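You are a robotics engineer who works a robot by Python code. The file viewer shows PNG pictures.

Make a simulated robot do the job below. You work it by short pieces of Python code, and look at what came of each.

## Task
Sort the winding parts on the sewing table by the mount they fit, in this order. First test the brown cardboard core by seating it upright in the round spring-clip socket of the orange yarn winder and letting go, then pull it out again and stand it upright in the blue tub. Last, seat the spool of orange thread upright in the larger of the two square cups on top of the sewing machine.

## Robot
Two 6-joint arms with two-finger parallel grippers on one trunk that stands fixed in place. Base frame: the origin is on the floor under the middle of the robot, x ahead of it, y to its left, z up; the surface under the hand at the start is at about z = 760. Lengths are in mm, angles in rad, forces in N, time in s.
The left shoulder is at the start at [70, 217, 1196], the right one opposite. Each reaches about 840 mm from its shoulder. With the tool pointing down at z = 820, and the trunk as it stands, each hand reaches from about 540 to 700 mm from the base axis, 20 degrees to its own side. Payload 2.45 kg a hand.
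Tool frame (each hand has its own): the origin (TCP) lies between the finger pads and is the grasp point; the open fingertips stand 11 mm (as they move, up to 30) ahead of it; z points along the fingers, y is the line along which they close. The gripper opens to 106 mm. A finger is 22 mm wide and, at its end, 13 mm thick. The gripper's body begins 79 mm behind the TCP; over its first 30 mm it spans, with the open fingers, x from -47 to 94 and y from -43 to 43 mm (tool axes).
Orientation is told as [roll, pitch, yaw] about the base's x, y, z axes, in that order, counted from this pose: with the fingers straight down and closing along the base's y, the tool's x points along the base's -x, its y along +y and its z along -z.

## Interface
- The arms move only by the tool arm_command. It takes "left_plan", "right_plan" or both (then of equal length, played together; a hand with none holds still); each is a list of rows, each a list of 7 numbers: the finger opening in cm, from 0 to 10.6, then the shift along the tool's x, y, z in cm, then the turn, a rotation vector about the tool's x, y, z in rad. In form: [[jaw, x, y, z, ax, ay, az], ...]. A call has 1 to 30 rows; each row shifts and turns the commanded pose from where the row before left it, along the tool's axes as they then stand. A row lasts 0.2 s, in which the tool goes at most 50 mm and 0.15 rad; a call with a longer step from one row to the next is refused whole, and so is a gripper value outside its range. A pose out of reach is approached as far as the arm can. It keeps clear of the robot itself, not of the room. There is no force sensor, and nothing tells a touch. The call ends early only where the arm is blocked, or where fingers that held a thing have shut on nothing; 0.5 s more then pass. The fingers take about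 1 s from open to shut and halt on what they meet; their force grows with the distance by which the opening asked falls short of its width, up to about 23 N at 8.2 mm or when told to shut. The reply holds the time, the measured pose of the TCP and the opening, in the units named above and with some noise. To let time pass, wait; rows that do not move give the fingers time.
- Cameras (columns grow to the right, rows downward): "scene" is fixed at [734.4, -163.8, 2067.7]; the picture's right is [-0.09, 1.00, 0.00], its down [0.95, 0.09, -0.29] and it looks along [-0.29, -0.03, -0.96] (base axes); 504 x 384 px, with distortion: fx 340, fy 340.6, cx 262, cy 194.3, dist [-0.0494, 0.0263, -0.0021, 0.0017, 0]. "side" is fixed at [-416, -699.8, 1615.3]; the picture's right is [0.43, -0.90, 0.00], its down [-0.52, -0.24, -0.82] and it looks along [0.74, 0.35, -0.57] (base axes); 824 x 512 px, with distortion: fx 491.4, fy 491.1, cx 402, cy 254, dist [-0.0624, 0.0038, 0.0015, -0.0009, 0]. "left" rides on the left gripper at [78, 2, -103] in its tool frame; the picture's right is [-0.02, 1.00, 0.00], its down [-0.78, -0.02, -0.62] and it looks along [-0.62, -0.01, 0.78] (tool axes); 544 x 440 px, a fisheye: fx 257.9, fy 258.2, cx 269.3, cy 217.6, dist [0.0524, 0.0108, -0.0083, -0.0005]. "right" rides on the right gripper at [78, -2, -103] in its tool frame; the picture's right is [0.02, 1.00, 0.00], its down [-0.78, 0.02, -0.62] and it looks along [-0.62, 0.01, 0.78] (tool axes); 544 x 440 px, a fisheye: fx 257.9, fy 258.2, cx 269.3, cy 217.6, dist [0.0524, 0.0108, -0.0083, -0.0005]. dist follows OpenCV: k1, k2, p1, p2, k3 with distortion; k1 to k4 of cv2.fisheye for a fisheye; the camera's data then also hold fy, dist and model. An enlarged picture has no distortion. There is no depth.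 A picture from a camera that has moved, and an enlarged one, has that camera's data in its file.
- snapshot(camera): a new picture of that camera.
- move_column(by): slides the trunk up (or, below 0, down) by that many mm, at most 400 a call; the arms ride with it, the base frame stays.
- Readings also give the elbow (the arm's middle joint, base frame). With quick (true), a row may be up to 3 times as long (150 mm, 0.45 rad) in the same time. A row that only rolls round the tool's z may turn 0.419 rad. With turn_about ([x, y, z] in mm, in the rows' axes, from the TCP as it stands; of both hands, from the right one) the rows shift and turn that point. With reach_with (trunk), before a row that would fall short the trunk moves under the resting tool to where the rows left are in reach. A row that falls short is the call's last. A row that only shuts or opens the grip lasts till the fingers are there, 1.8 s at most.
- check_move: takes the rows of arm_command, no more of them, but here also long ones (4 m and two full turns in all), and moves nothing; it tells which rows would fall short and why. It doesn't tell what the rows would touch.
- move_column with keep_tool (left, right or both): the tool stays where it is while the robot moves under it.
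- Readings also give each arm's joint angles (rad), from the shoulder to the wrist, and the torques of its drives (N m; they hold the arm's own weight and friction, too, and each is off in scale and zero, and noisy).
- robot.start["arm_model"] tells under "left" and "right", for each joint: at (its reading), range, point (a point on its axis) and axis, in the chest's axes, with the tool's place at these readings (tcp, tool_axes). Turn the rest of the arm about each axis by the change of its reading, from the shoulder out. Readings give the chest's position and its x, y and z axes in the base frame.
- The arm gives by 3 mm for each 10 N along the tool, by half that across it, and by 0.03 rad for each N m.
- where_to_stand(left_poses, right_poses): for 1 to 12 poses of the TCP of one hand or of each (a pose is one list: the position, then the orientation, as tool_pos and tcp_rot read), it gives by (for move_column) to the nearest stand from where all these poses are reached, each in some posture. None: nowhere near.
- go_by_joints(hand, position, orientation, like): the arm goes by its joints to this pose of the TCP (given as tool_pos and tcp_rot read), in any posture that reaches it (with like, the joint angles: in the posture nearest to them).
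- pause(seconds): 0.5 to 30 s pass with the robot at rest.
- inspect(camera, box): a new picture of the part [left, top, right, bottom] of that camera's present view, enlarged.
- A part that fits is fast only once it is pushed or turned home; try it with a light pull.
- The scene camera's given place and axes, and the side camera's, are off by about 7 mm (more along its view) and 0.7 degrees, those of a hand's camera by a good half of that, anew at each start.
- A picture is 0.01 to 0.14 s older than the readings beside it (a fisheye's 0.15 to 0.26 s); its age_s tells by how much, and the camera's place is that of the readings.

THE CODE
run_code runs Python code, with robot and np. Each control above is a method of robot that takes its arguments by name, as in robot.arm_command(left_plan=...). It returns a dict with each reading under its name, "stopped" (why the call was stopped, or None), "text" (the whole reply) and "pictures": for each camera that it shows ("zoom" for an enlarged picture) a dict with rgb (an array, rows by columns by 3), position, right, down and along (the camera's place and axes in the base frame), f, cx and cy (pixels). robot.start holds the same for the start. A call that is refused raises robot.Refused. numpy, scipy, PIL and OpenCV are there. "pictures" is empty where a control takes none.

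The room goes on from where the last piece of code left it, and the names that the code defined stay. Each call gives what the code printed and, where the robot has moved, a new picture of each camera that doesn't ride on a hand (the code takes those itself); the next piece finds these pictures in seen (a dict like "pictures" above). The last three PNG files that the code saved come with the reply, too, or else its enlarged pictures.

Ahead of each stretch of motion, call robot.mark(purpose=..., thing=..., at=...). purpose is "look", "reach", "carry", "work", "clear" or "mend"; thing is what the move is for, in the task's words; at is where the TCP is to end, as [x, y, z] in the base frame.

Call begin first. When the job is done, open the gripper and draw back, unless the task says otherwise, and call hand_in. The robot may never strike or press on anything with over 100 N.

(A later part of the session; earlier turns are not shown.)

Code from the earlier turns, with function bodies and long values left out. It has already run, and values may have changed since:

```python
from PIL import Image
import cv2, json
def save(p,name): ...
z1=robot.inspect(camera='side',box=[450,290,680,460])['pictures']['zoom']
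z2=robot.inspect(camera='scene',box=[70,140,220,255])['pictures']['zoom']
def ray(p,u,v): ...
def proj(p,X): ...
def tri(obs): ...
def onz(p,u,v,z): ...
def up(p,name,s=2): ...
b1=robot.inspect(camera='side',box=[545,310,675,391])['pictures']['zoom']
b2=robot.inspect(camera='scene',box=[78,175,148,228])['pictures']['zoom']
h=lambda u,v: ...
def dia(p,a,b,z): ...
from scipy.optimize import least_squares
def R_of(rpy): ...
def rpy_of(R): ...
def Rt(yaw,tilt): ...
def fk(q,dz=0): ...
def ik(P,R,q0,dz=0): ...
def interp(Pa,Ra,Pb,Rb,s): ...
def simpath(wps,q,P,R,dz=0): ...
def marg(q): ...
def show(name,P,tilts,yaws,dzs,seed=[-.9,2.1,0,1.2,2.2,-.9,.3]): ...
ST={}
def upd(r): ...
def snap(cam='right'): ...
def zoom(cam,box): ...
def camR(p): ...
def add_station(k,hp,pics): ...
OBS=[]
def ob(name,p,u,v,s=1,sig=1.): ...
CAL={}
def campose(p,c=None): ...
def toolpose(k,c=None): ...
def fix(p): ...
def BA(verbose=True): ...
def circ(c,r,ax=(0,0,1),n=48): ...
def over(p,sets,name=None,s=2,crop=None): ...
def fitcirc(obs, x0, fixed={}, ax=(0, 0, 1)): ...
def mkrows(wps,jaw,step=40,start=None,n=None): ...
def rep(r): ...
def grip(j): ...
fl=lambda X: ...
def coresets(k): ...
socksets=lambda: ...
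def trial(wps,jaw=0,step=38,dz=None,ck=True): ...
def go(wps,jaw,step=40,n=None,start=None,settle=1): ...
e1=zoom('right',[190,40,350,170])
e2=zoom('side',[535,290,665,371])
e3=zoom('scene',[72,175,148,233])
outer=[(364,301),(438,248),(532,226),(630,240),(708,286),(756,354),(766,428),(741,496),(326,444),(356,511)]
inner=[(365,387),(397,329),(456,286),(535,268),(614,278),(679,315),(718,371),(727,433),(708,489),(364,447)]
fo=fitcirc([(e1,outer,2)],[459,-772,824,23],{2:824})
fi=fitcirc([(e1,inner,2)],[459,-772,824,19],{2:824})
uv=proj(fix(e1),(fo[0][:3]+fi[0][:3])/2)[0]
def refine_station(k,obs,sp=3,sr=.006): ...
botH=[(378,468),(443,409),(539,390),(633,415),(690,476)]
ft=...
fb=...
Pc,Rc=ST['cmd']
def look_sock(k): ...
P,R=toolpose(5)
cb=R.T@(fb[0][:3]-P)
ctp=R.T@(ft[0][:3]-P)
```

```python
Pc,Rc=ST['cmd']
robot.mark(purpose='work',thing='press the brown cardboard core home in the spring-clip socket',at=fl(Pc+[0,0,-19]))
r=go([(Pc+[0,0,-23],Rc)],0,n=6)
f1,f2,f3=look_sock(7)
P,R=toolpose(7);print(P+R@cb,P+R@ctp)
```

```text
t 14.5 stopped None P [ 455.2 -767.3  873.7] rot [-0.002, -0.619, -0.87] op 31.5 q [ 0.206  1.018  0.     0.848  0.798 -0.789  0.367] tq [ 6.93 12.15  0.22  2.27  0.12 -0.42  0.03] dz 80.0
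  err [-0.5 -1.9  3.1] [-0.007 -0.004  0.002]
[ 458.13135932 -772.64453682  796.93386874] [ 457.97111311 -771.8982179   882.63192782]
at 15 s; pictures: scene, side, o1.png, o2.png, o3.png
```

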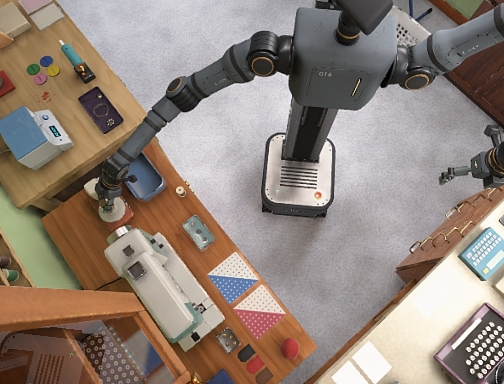

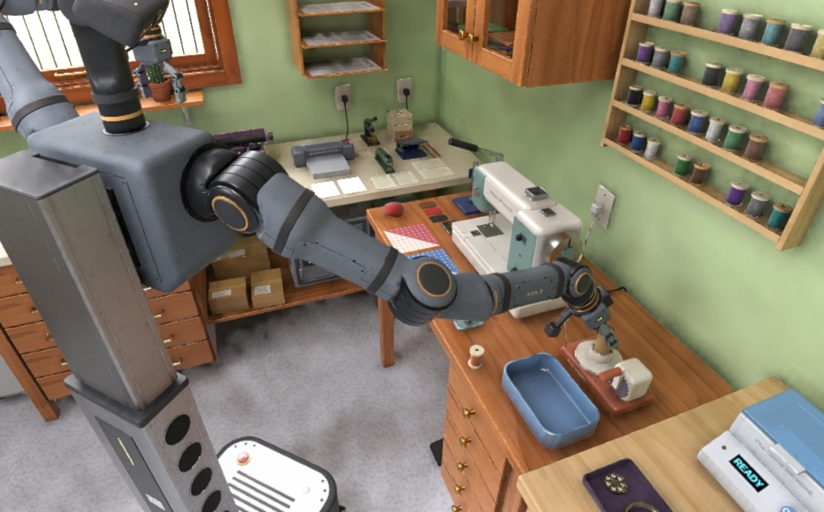

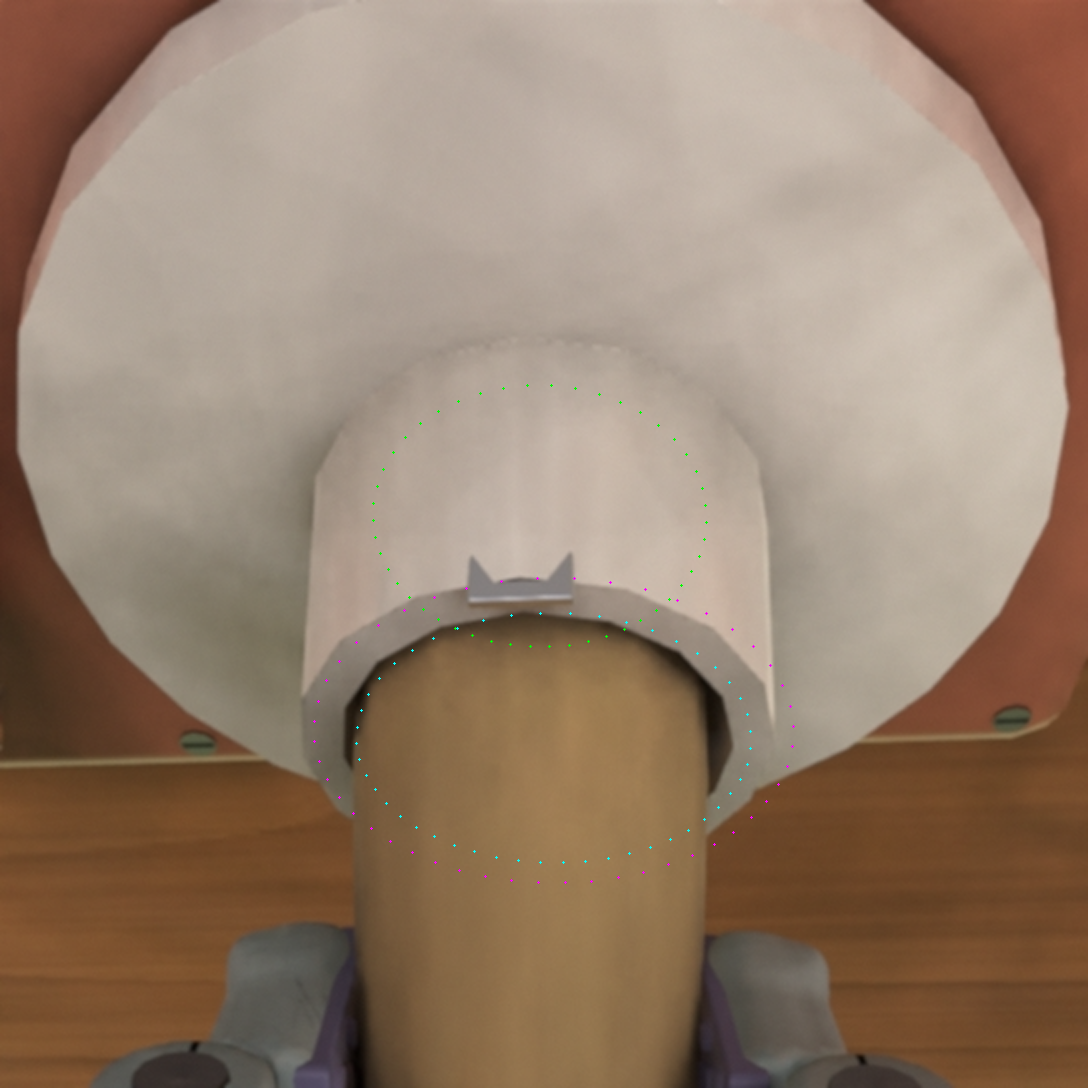

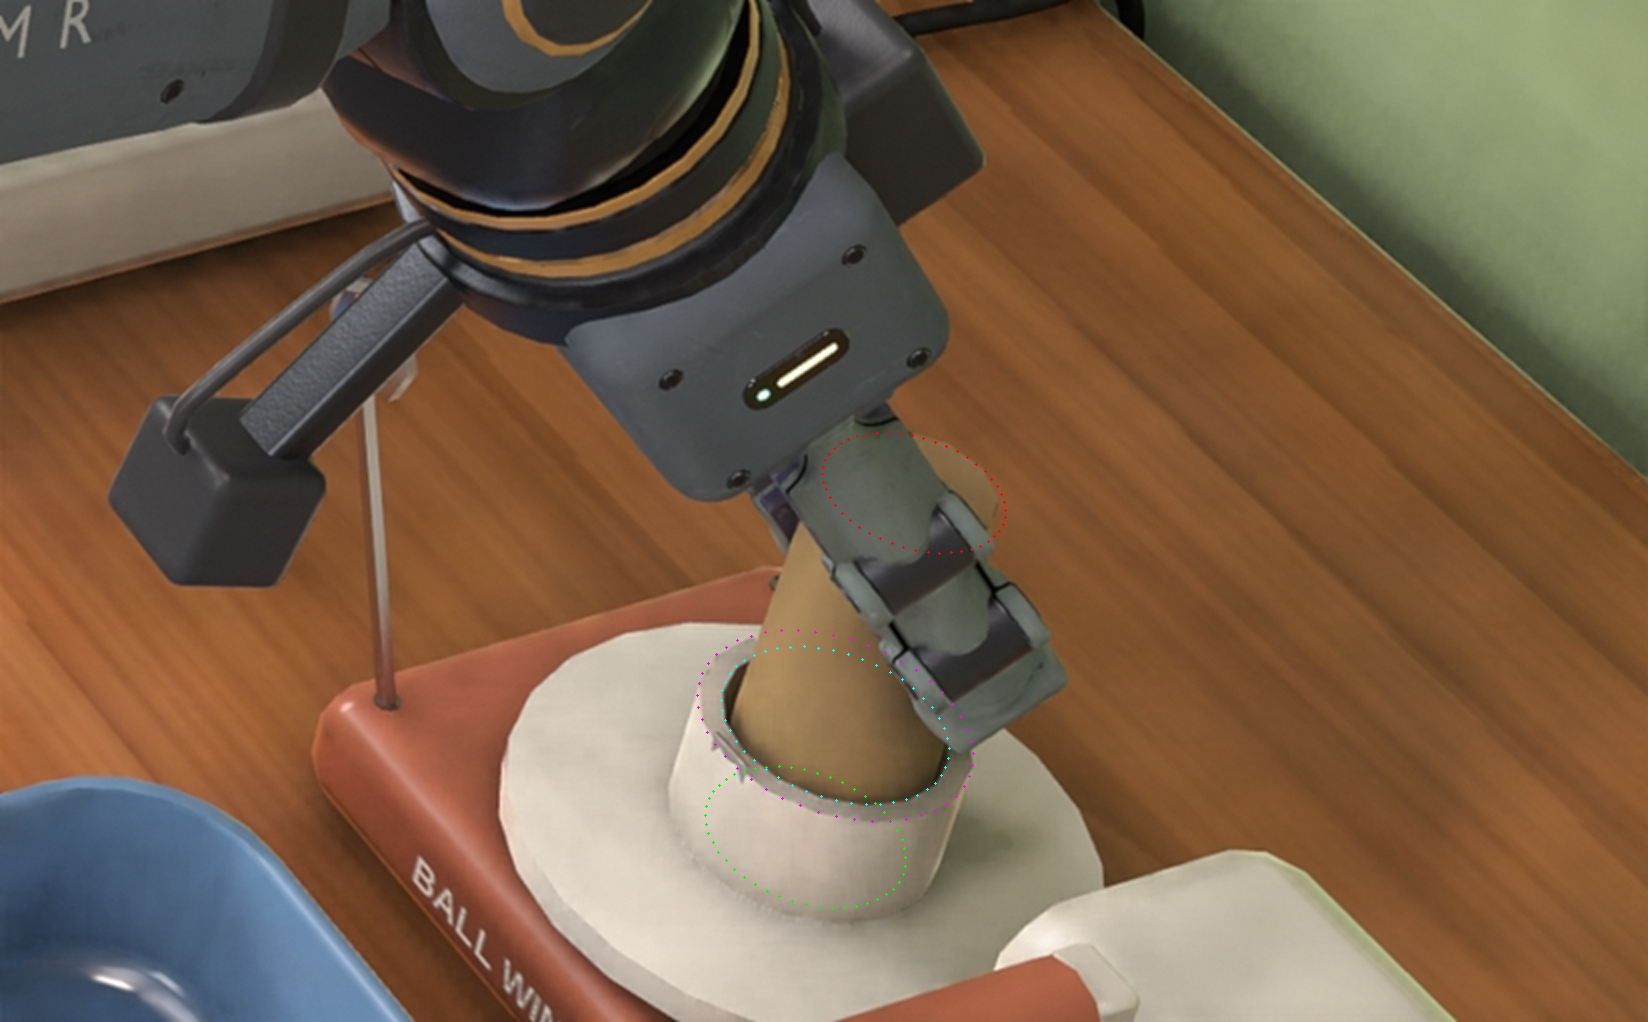

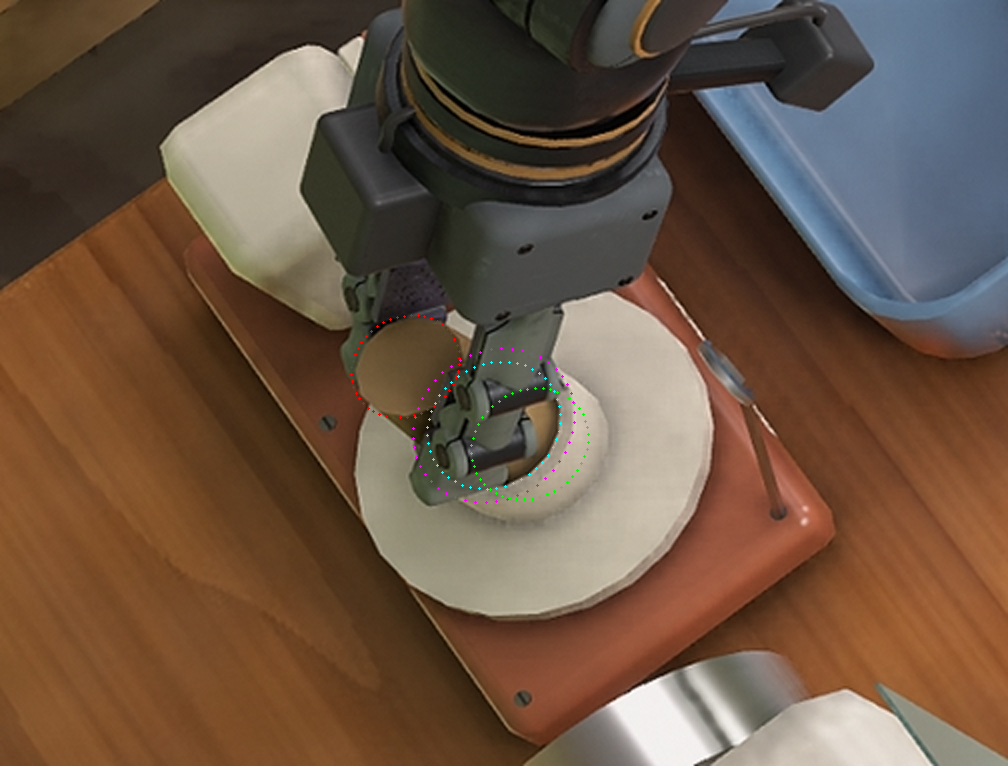

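```python
inner7=[(347,705),(379,661),(443,627),(526,612),(611,621),(681,651),(723,696),(733,746),(711,793),(346,758)]
fi=fitcirc([(f1,inner7,2)],[459,-772,824,19],{2:824});print(fi)
o7=[('sock',f1,*proj(fix(f1),fi[0][:3])[0],1),('scr2',f1,*h(1011,718),1),('scr3',f1,*h(198,743),1),(('A31',-1,1),f3,*h(463,397),1),(('B31',-1,1),f3,*h(442,456),1),(('B31',-1,-1),f3,*h(351,298),1)]
refine_station(7,o7);P,R=toolpose(7);print(P+R@cb,P+R@ctp)
f4=zoom('right',[150,60,390,300]);f4['st']=7;over(f4,coresets(7),'o1.png')
```

```text
(array([ 458.1, -772.3,  824. ,   19.2]), np.float64(0.06))
station 7 [-1.3457  0.1115  0.953  -0.0028  0.0044  0.0017] [ 1.1 -0.4 -0.2 -0.4 -0.3  0.2  0.6  0.9  0.7  0.5  0.6  0.1 -0.4  0.
  0.3 -0.5  0.7  0.3]
[ 459.04790169 -771.52695288  797.53119188] [ 458.55309975 -770.96066734  883.22935109]
at 15 s; pictures: o1.png
```

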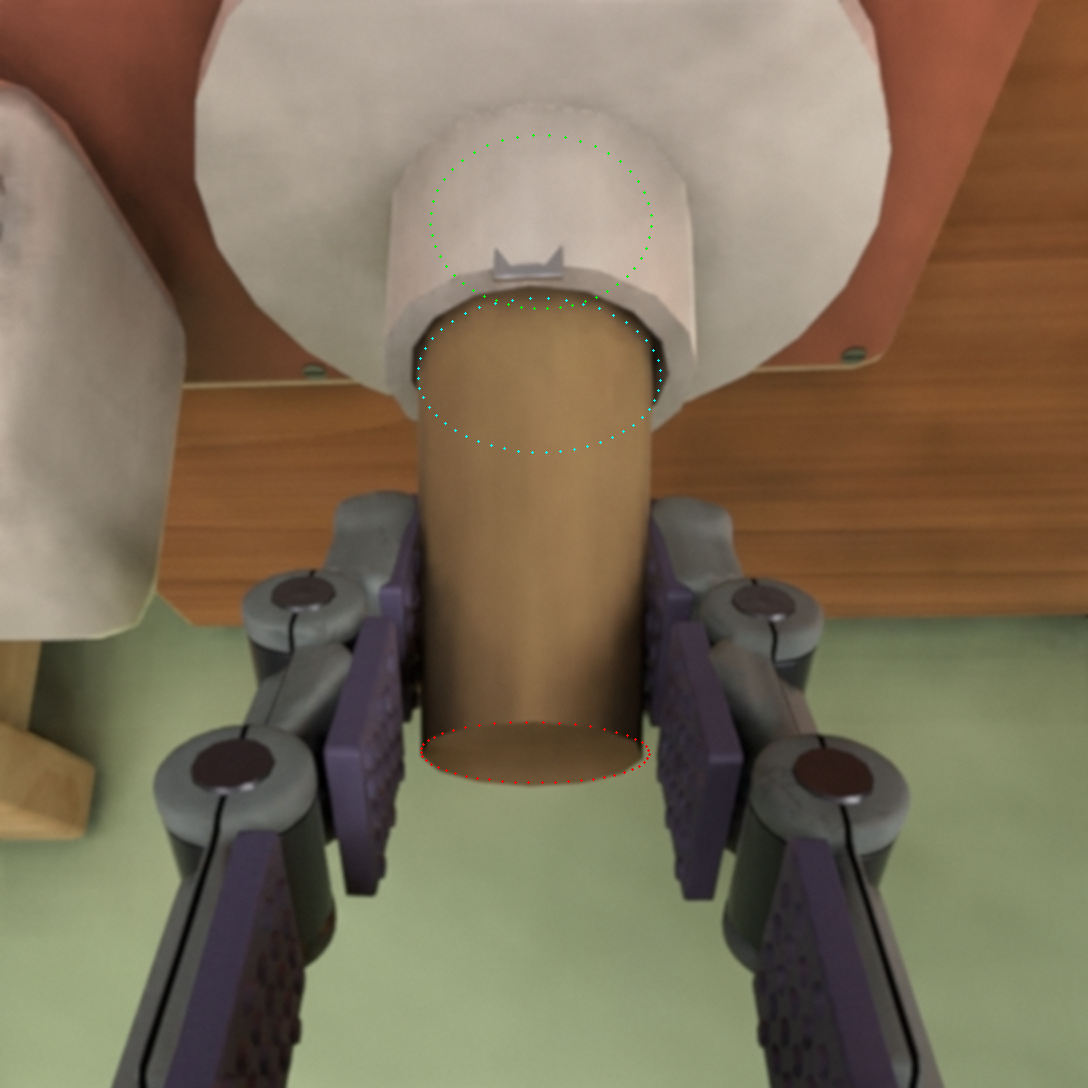

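```python
Pc,Rc=ST['cmd']
robot.mark(purpose='clear',thing='let go of the brown cardboard core in the socket',at=fl(ST['P']))
grip(5.4)
r=robot.pause(seconds=2.0);rep(r)
f5=zoom('right',[150,60,390,300]);f6=zoom('side',[535,290,665,371]);f7=zoom('scene',[72,175,148,233]);add_station(8,f5,[f6,f7]);CAL[('st',8)]=CAL[('st',7)].copy()
so_=CAL['sock'];ss=[circ([so_[0],so_[1],883.5],15)]+socksets()
over(f5,ss,'o1.png');over(f6,ss,'o2.png');over(f7,ss,'o3.png')
```

```text
t 15.8 stopped None P [ 456.1 -766.6  870.1] rot [0.006, -0.611, -0.875] op 54.4 q [ 0.213  1.011  0.     0.834  0.805 -0.789  0.353] tq [10.85 19.18  0.52  4.4  -0.24  0.53  0.08] dz 78.2
t 17.8 stopped None P [ 455.9 -766.5  870.4] rot [0.006, -0.611, -0.875] op 54.4 q [ 0.213  1.012  0.     0.836  0.805 -0.789  0.354] tq [11.56 18.56  0.35  3.9  -0.29  0.52  0.06] dz 78.2
at 18 s; pictures: scene, side, o1.png, o2.png, o3.png
```

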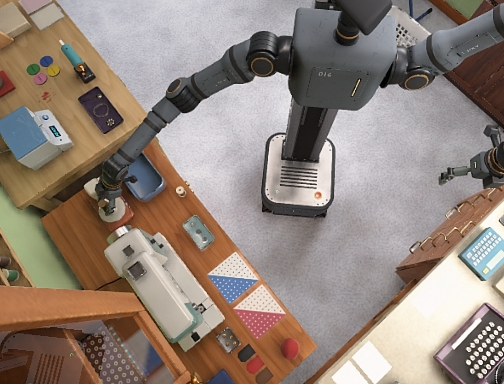

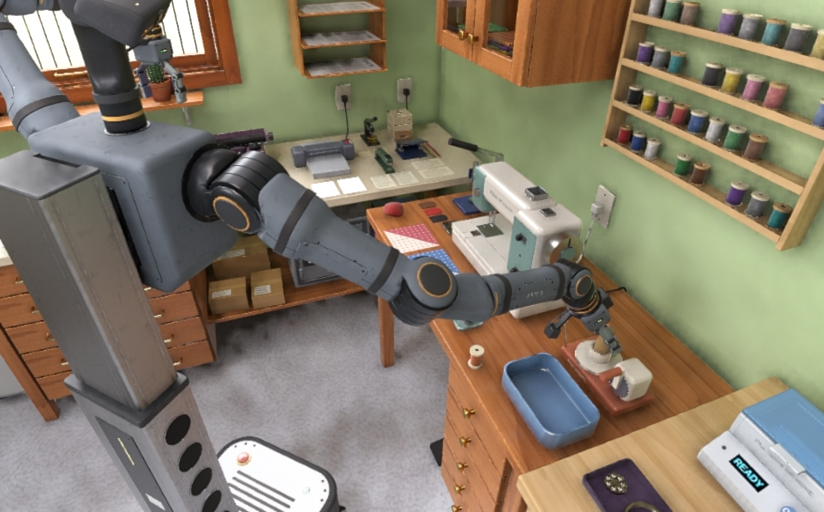

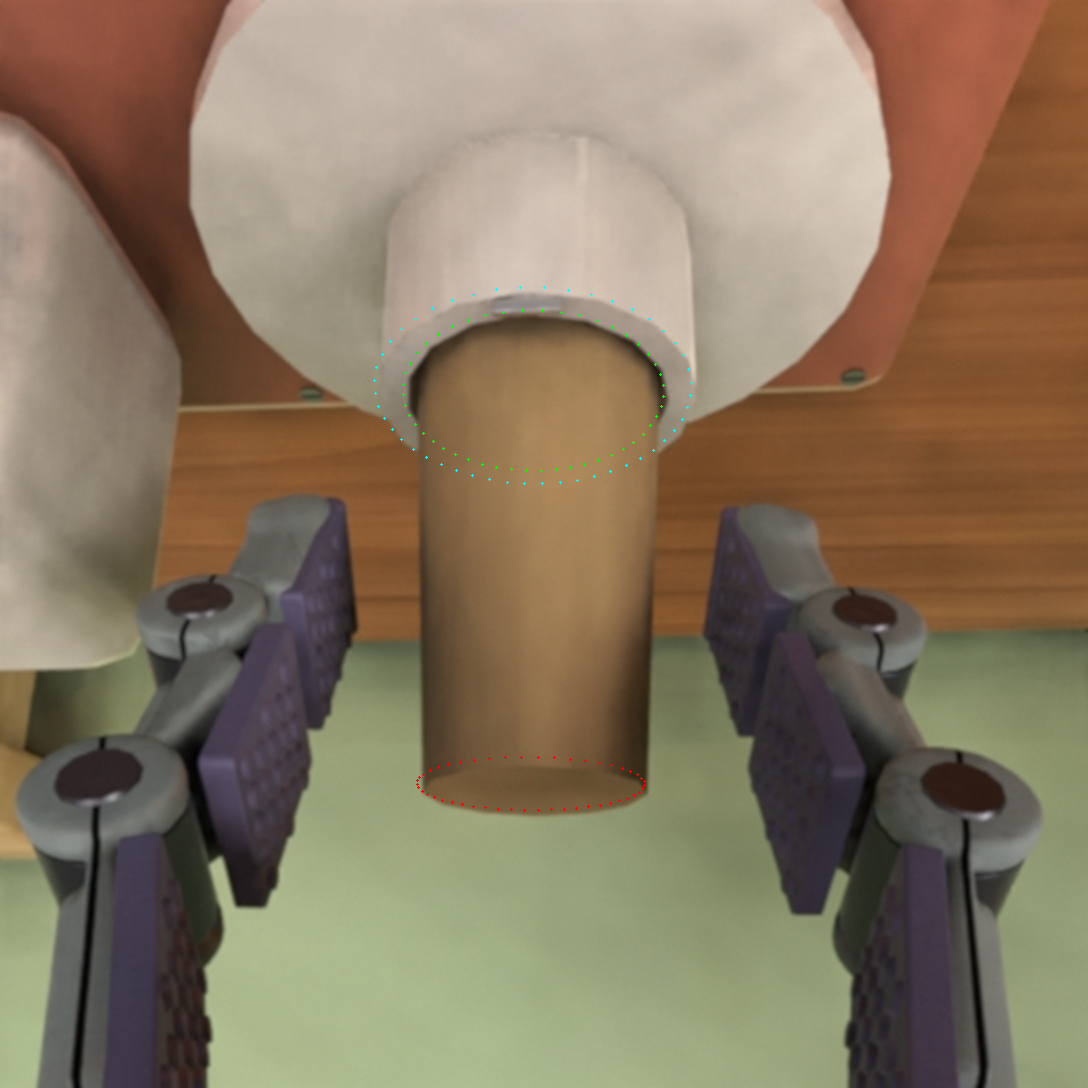

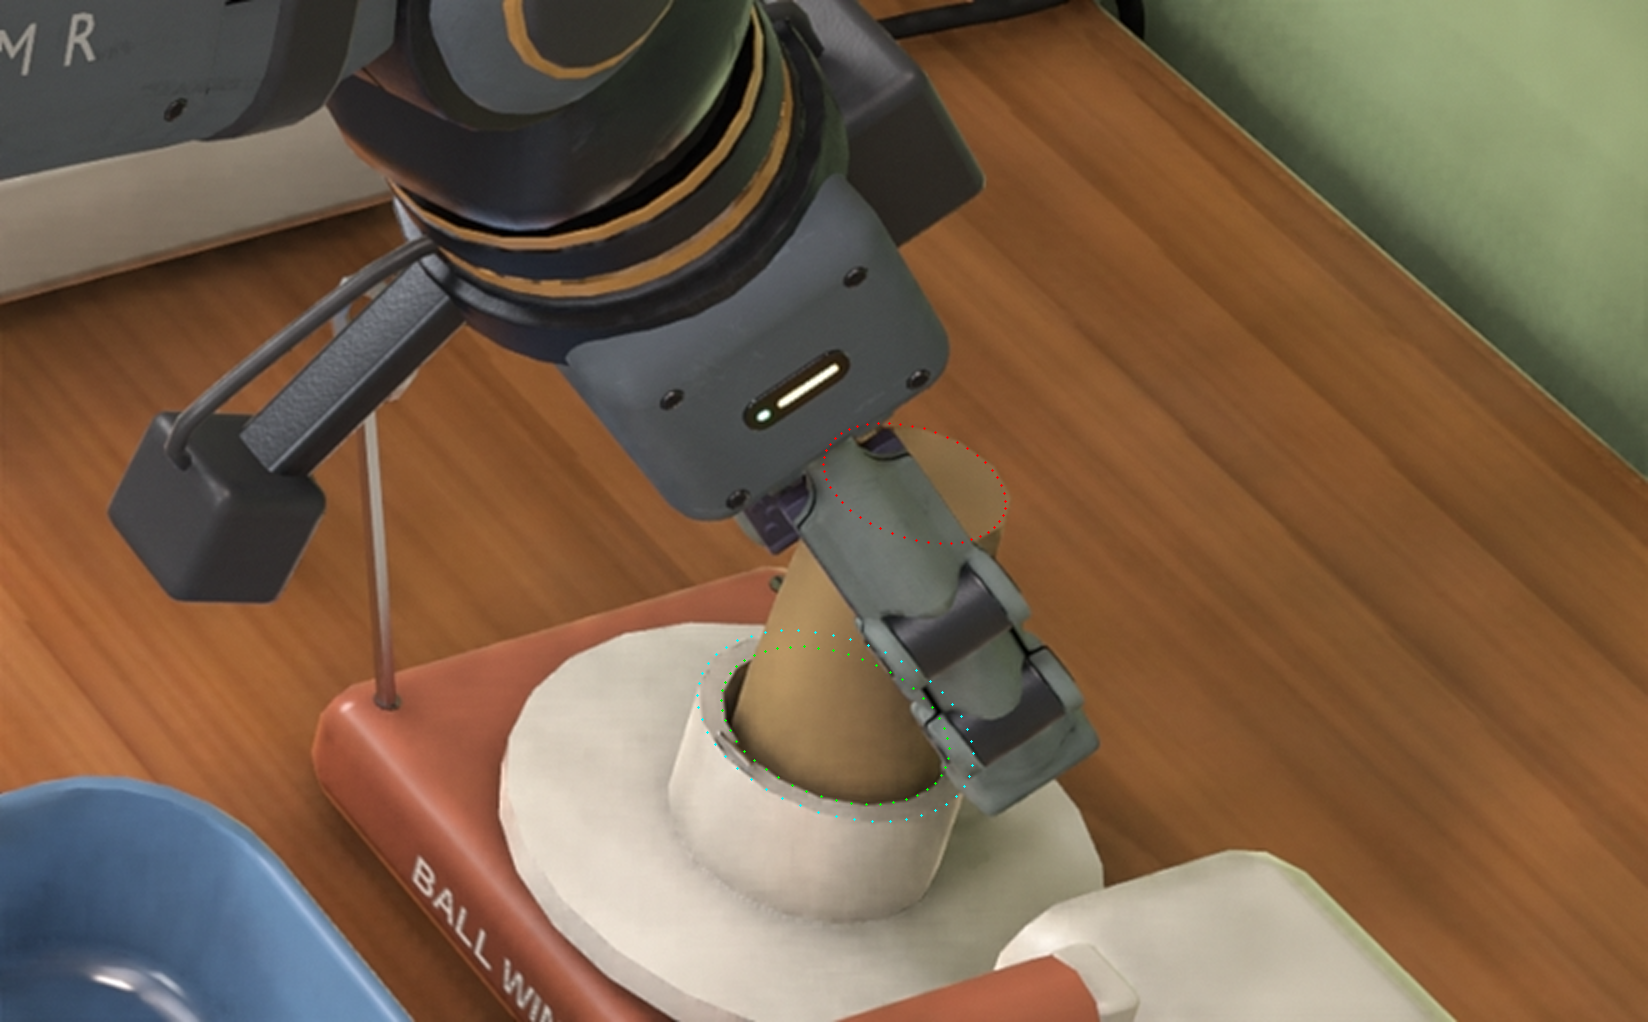

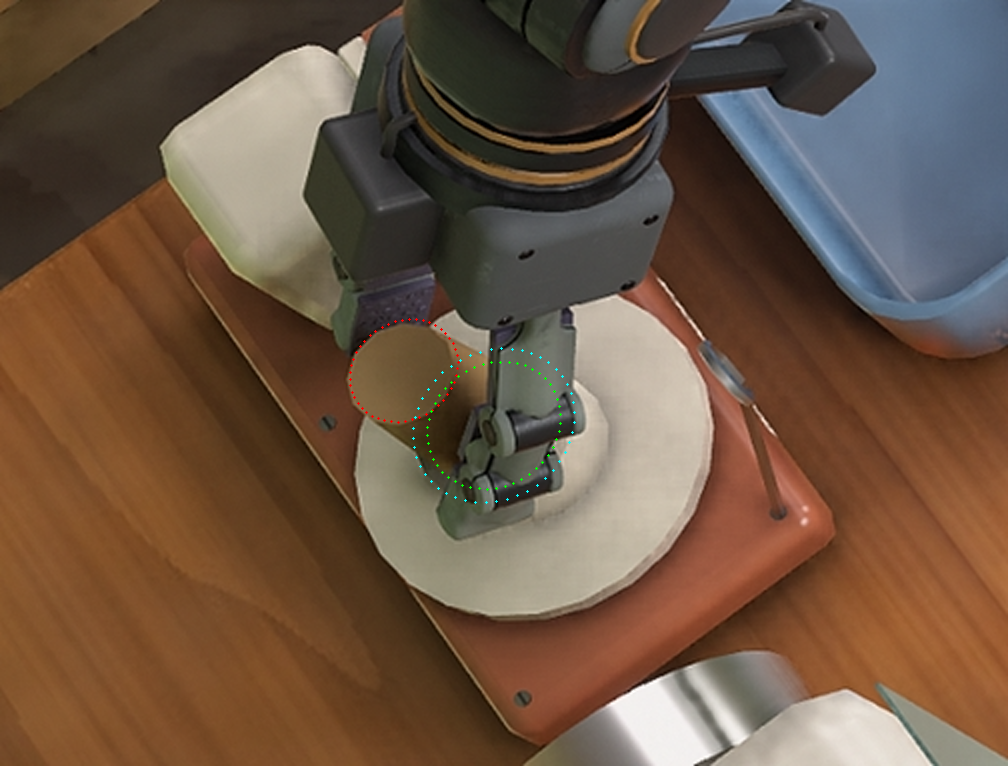

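```python
def crop(p,X,half,s):
    u,v=proj(fix(p),X)[0];sc=s
    M=np.array([[sc,0,half*sc-u*sc],[0,sc,half*sc-v*sc]]);return cv2.warpAffine(p['rgb'],M,(int(2*half*sc),int(2*half*sc)),flags=cv2.INTER_CUBIC)
clipX=so_+np.array([-.707,.707,0])*21
f8=zoom('right',[222,85,314,160]);f8['st']=8;up(f8,'o1.png')
row1=np.hstack([crop(p,clipX,25,8) for p in (e2,f2,f6)]);row2=np.hstack([crop(p,clipX,20,10) for p in (e3,f3,f7)])
topX=np.array([so_[0],so_[1],883.5])
row3=np.hstack([crop(p,topX,50,4) for p in (e2,f2,f6)])
Image.fromarray(np.vstack([row1,row2,row3])).save('o2.png')
ims=[]
for p,cr in ((b2,[800,900,1500,1500]),(b1,[1420,900,2120,1500])):
    q=dict(p);q['rgb']=np.clip((p['rgb'].astype(float)-40)*2,0,255).astype(np.uint8)
    ims.append(over(q,[circ([so_[0],so_[1],798.3],19.2),circ([so_[0],so_[1],794],19.2),circ(so_,19.3)],None,5,cr))
Image.fromarray(np.hstack(ims)).save('o3.png')
print('pressed',fitcirc([(f3,[(356,377),(361,348),(385,324),(414,318),(443,325),(372,405),(399,416),(425,410)],2),(f2,[(925,436),(960,448),(988,472),(1000,500)],2)],[459,-772,884,15],{3:15}))
print('free',fitcirc([(f7,[(347,380),(354,352),(378,329),(408,323),(437,333),(455,358),(364,412),(392,424),(422,419)],2),(f6,[(900,426),(940,431),(975,447),(1000,472),(1009,500),(1001,527)],2)],[459,-772,884,15],{3:15}))
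```

```text
pressed (array([ 458.2, -770.6,  883.6,   15. ]), np.float64(0.38))
free (array([ 460.3, -772.4,  883.1,   15. ]), np.float64(0.33))
at 18 s; pictures: o1.png, o2.png, o3.png
```

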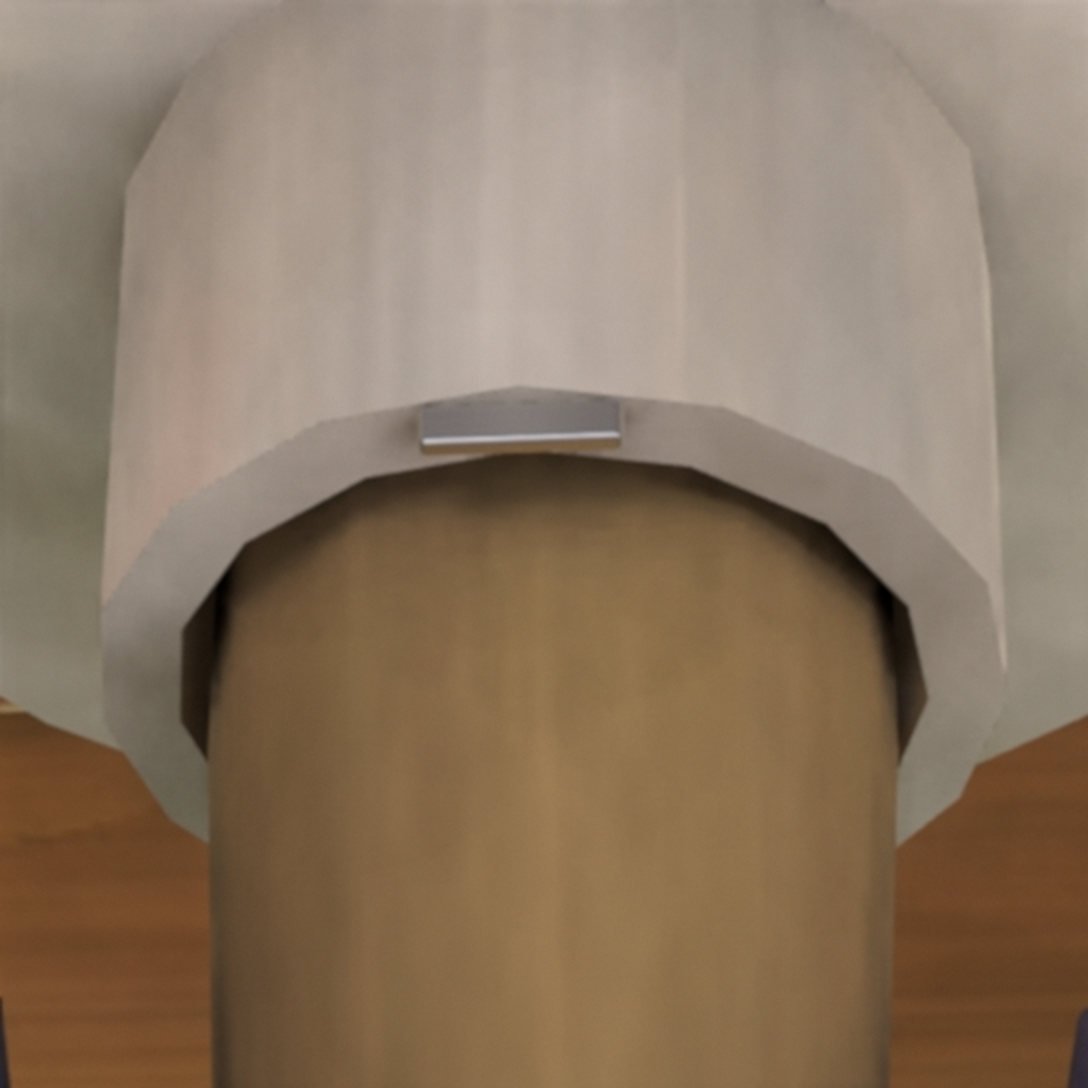

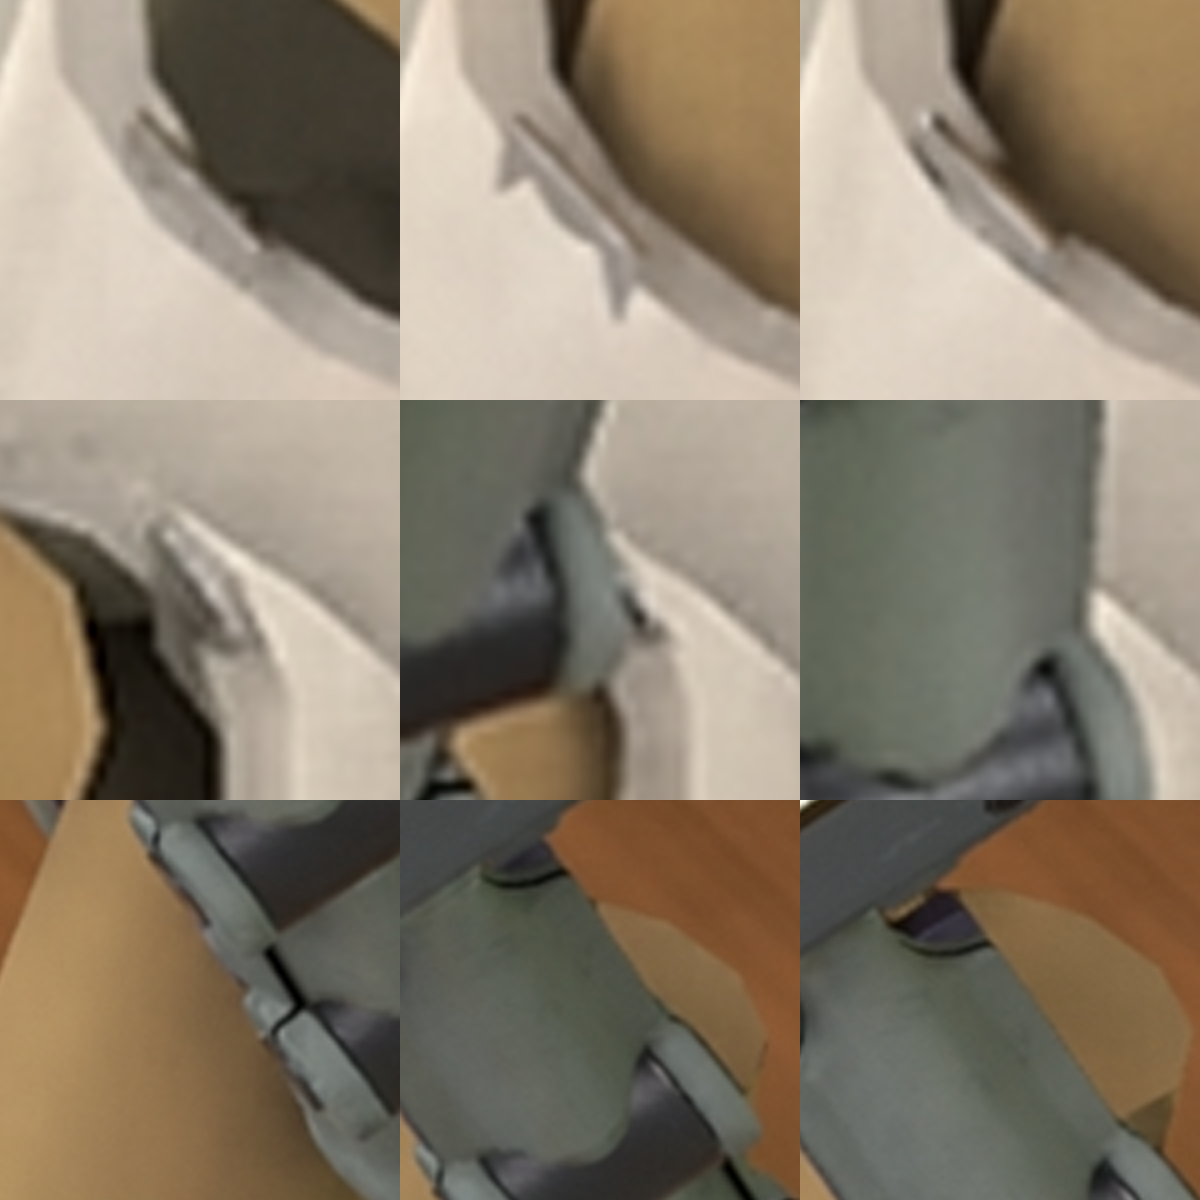

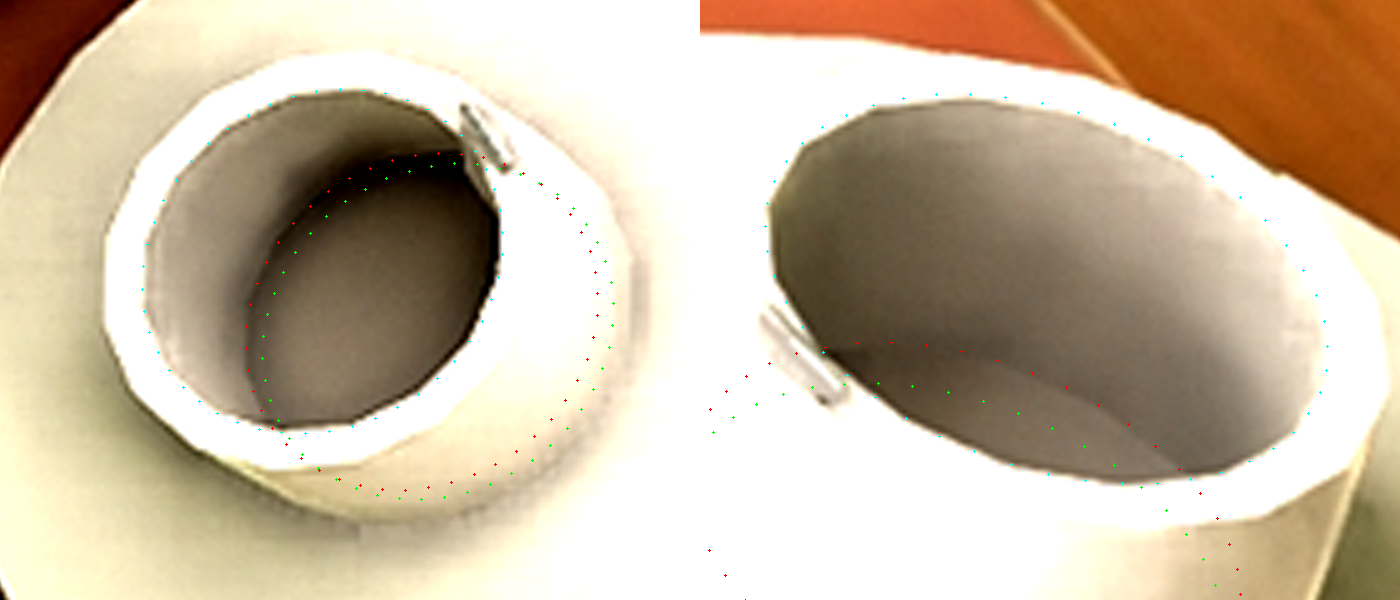

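```python
Pc,Rc=ST['cmd']
robot.mark(purpose='reach',thing='brown cardboard core',at=fl(Pc))
grip(0)
robot.mark(purpose='work',thing='pull the brown cardboard core out of the socket',at=fl(Pc+[0,0,48]))
r=go([(Pc+[0,0,11],Rc)],0,n=4,settle=0)
f9=zoom('right',[150,60,390,300]);f10=zoom('side',[535,290,665,371]);add_station(9,f9,[f10]);CAL[('st',9)]=CAL[('st',7)].copy()
over(f9,coresets(9)[:2]+socksets(),'o1.png');over(f10,coresets(9)[:2]+socksets(),'o2.png')
```

```text
t 19.0 stopped None P [ 456.6 -766.7  870.1] rot [0.003, -0.613, -0.872] op 31.7 q [ 0.211  1.012  0.     0.838  0.801 -0.791  0.356] tq [11.87 18.82  0.37  3.71 -0.34  0.53  0.03] dz 78.2
t 20.2 stopped None P [ 455.  -767.1  880.9] rot [0.004, -0.607, -0.873] op 31.7 q [ 0.185  1.04   0.     0.878  0.82  -0.813  0.38 ] tq [12.27 21.22  0.36  4.41 -0.48  0.86  0.06] dz 78.2
  err [-0.7 -1.7 -0.7] [ 0.005 -0.     0.002]
at 20 s; pictures: scene, side, o1.png, o2.png
```

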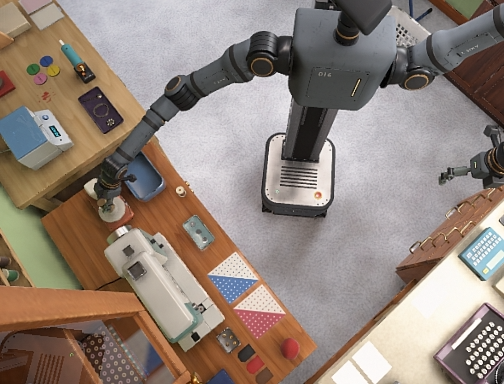

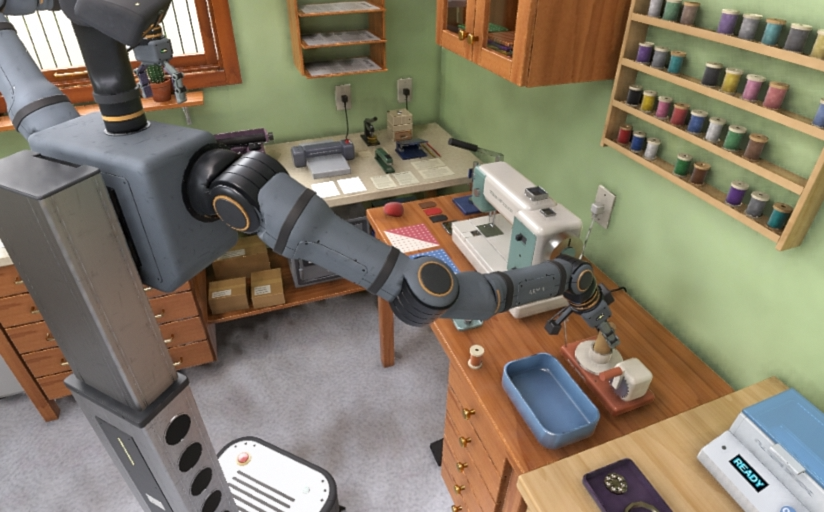

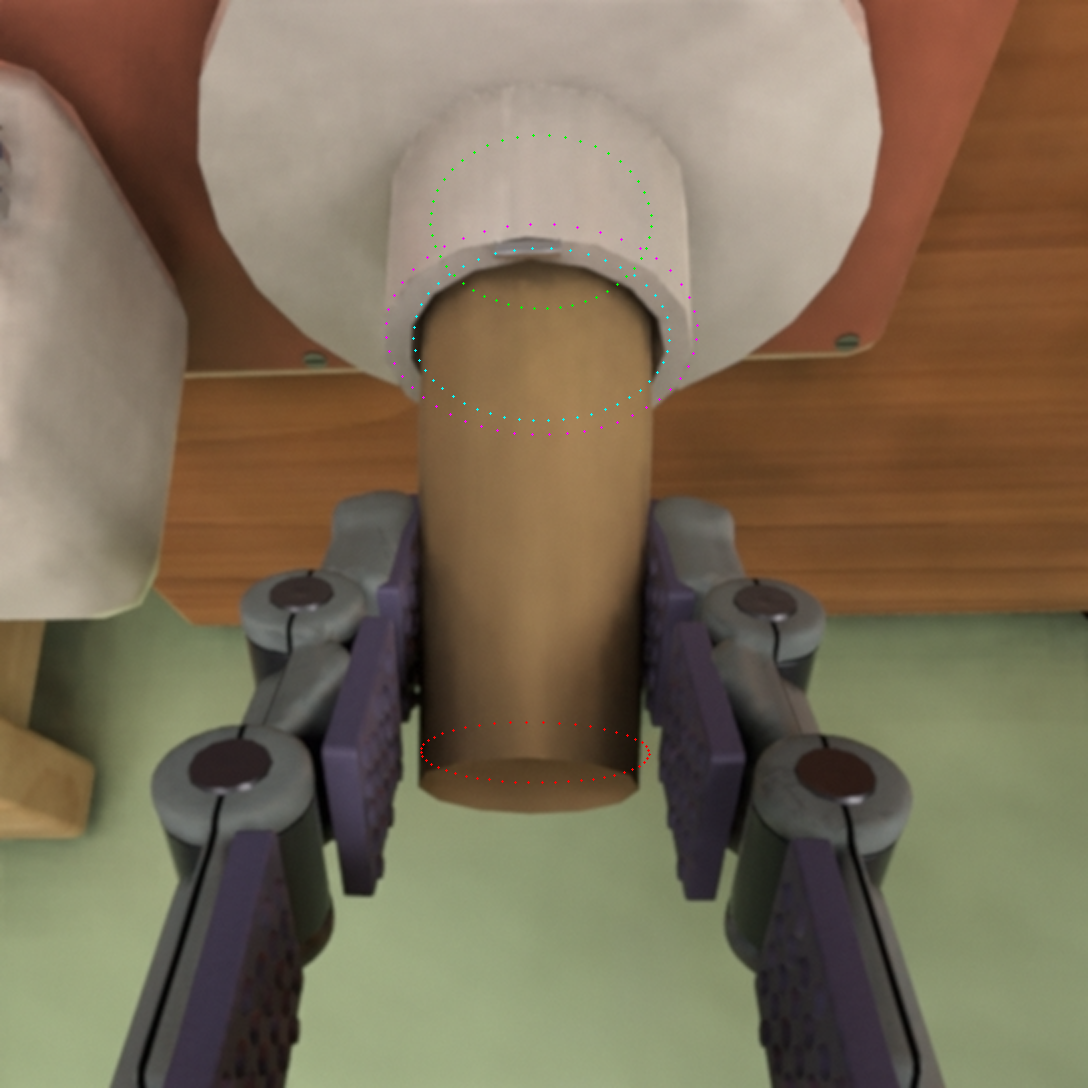

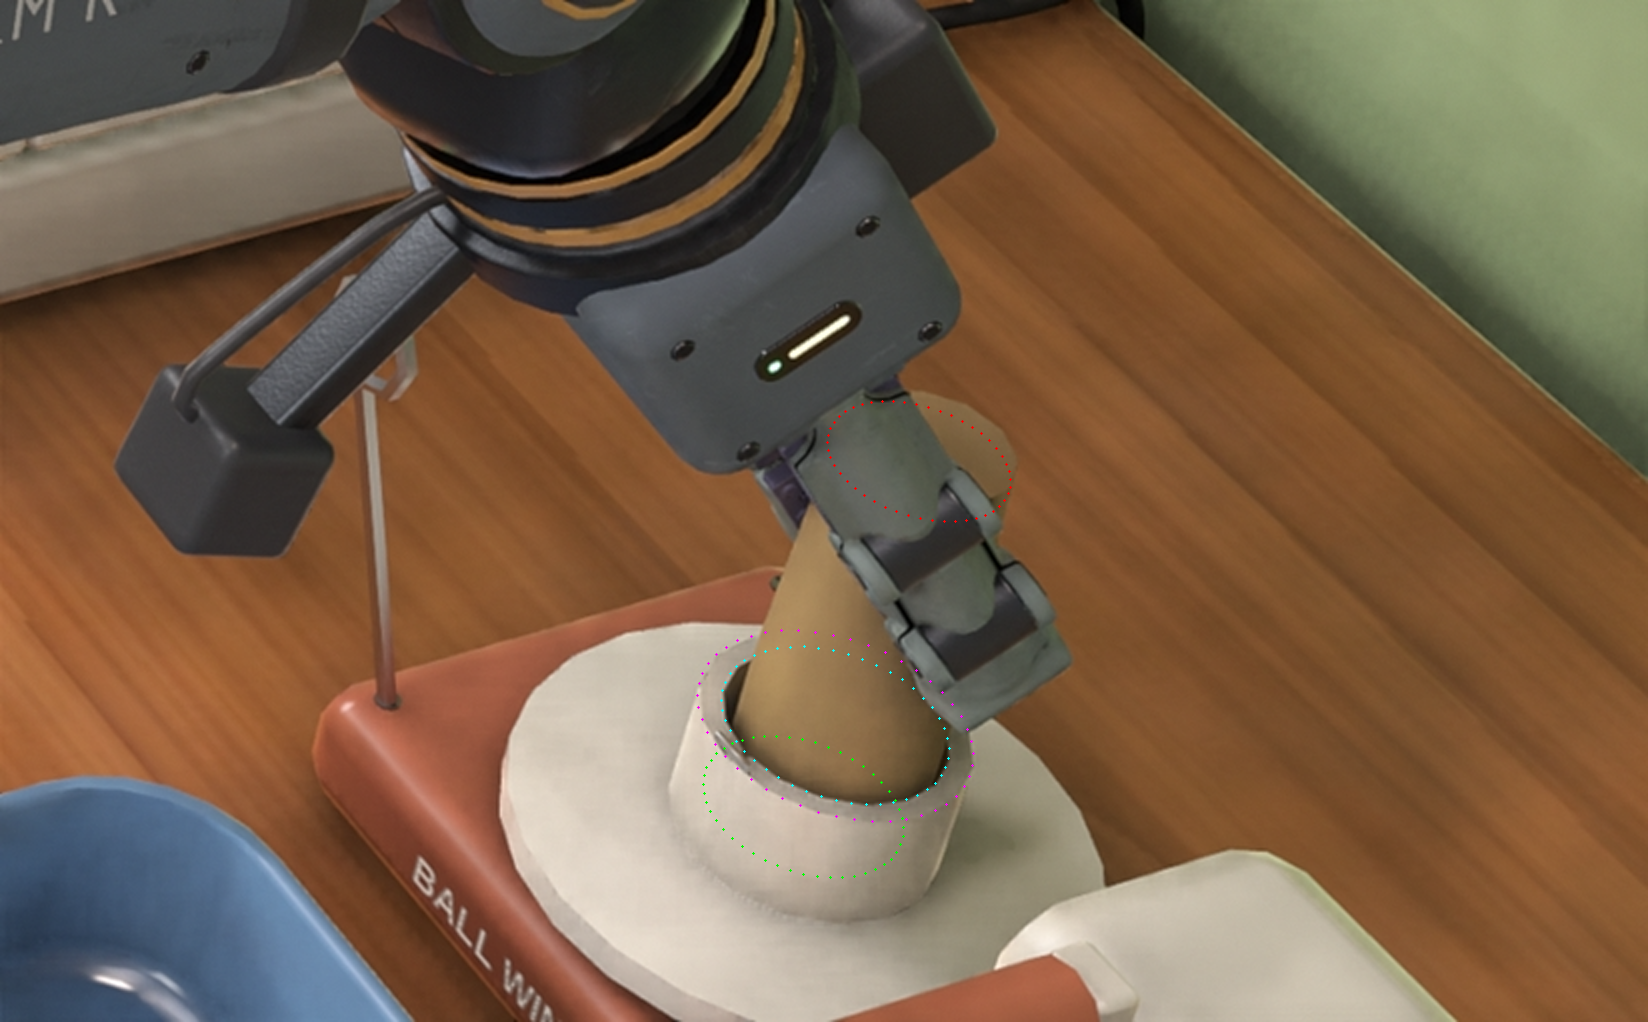

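```python
Pc,Rc=ST['cmd']
robot.mark(purpose='work',thing='pull the brown cardboard core out of the socket',at=fl(Pc+[0,0,70]))
r=robot.move_column(by=70);rep(r);ST['cmd']=(Pc+[0,0,70],Rc)
k1=zoom('right',[150,60,390,300]);k2=zoom('side',[535,280,665,361]);k3=zoom('scene',[66,175,142,233]);add_station(10,k1,[k2,k3]);CAL[('st',10)]=CAL[('st',7)].copy()
axc=(ctp-cb)/np.linalg.norm(ctp-cb);cb0,ctp0=cb.copy(),ctp.copy();cb=cb+axc*4;ctp=ctp+axc*4
over(k1,coresets(10)[:2],'o1.png');over(k2,coresets(10)[:2],'o2.png')
U=np.array([1,1,0])/2**.5;V=np.array([1,-1,0])/2**.5
def rect(c,a,b):
    t=np.linspace(-1,1,30)[:,None];c=np.array(c,float)
    return np.vstack([c+U*a+V*b*t,c-U*a+V*b*t,c+V*b+U*a*t,c-V*b+U*a*t])
for z in (800,806,812):
    print(z,'side',[ (round(onz(fix(z1),*q,z)@U),round(onz(fix(z1),*q,z)@V)) for q in [(280,197),(440,280),(430,412),(285,330)]],'scene',[(round(onz(fix(z2),*q,z)@U),round(onz(fix(z2),*q,z)@V)) for q in [(285,173),(188,141),(195,50),(282,86)]])
ts=[rect([307,-688,806],103,70),rect([307,-688,760],95,62)]
Image.fromarray(np.hstack([over(z1,ts,None,2,[350,256,1100,1022]),over(z2,ts,None,2,[200,0,800,766])])).save('o3.png')
```

```text
t 21.9 stopped the held thing left the tool; the commanded pose is now the measured one P [ 455.6 -766.4  951.4] rot [0.001, -0.611, -0.873] op 0.1 q [ 0.188  1.037  0.     0.874  0.815 -0.808  0.38 ] tq [11.94 18.45  0.4   3.81 -0.36  0.54  0.07] dz 149.6
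800 side [(-166, 707), (-274, 773), (-364, 700), (-275, 645)] scene [(-171, 703), (-279, 770), (-374, 698), (-266, 642)]
806 side [(-170, 703), (-278, 769), (-367, 696), (-279, 642)] scene [(-169, 702), (-275, 769), (-370, 698), (-263, 642)]
812 side [(-175, 699), (-282, 764), (-370, 692), (-283, 638)] scene [(-166, 702), (-272, 769), (-367, 698), (-260, 642)]
at 22 s; pictures: scene, side, o1.png, o2.png, o3.png
```

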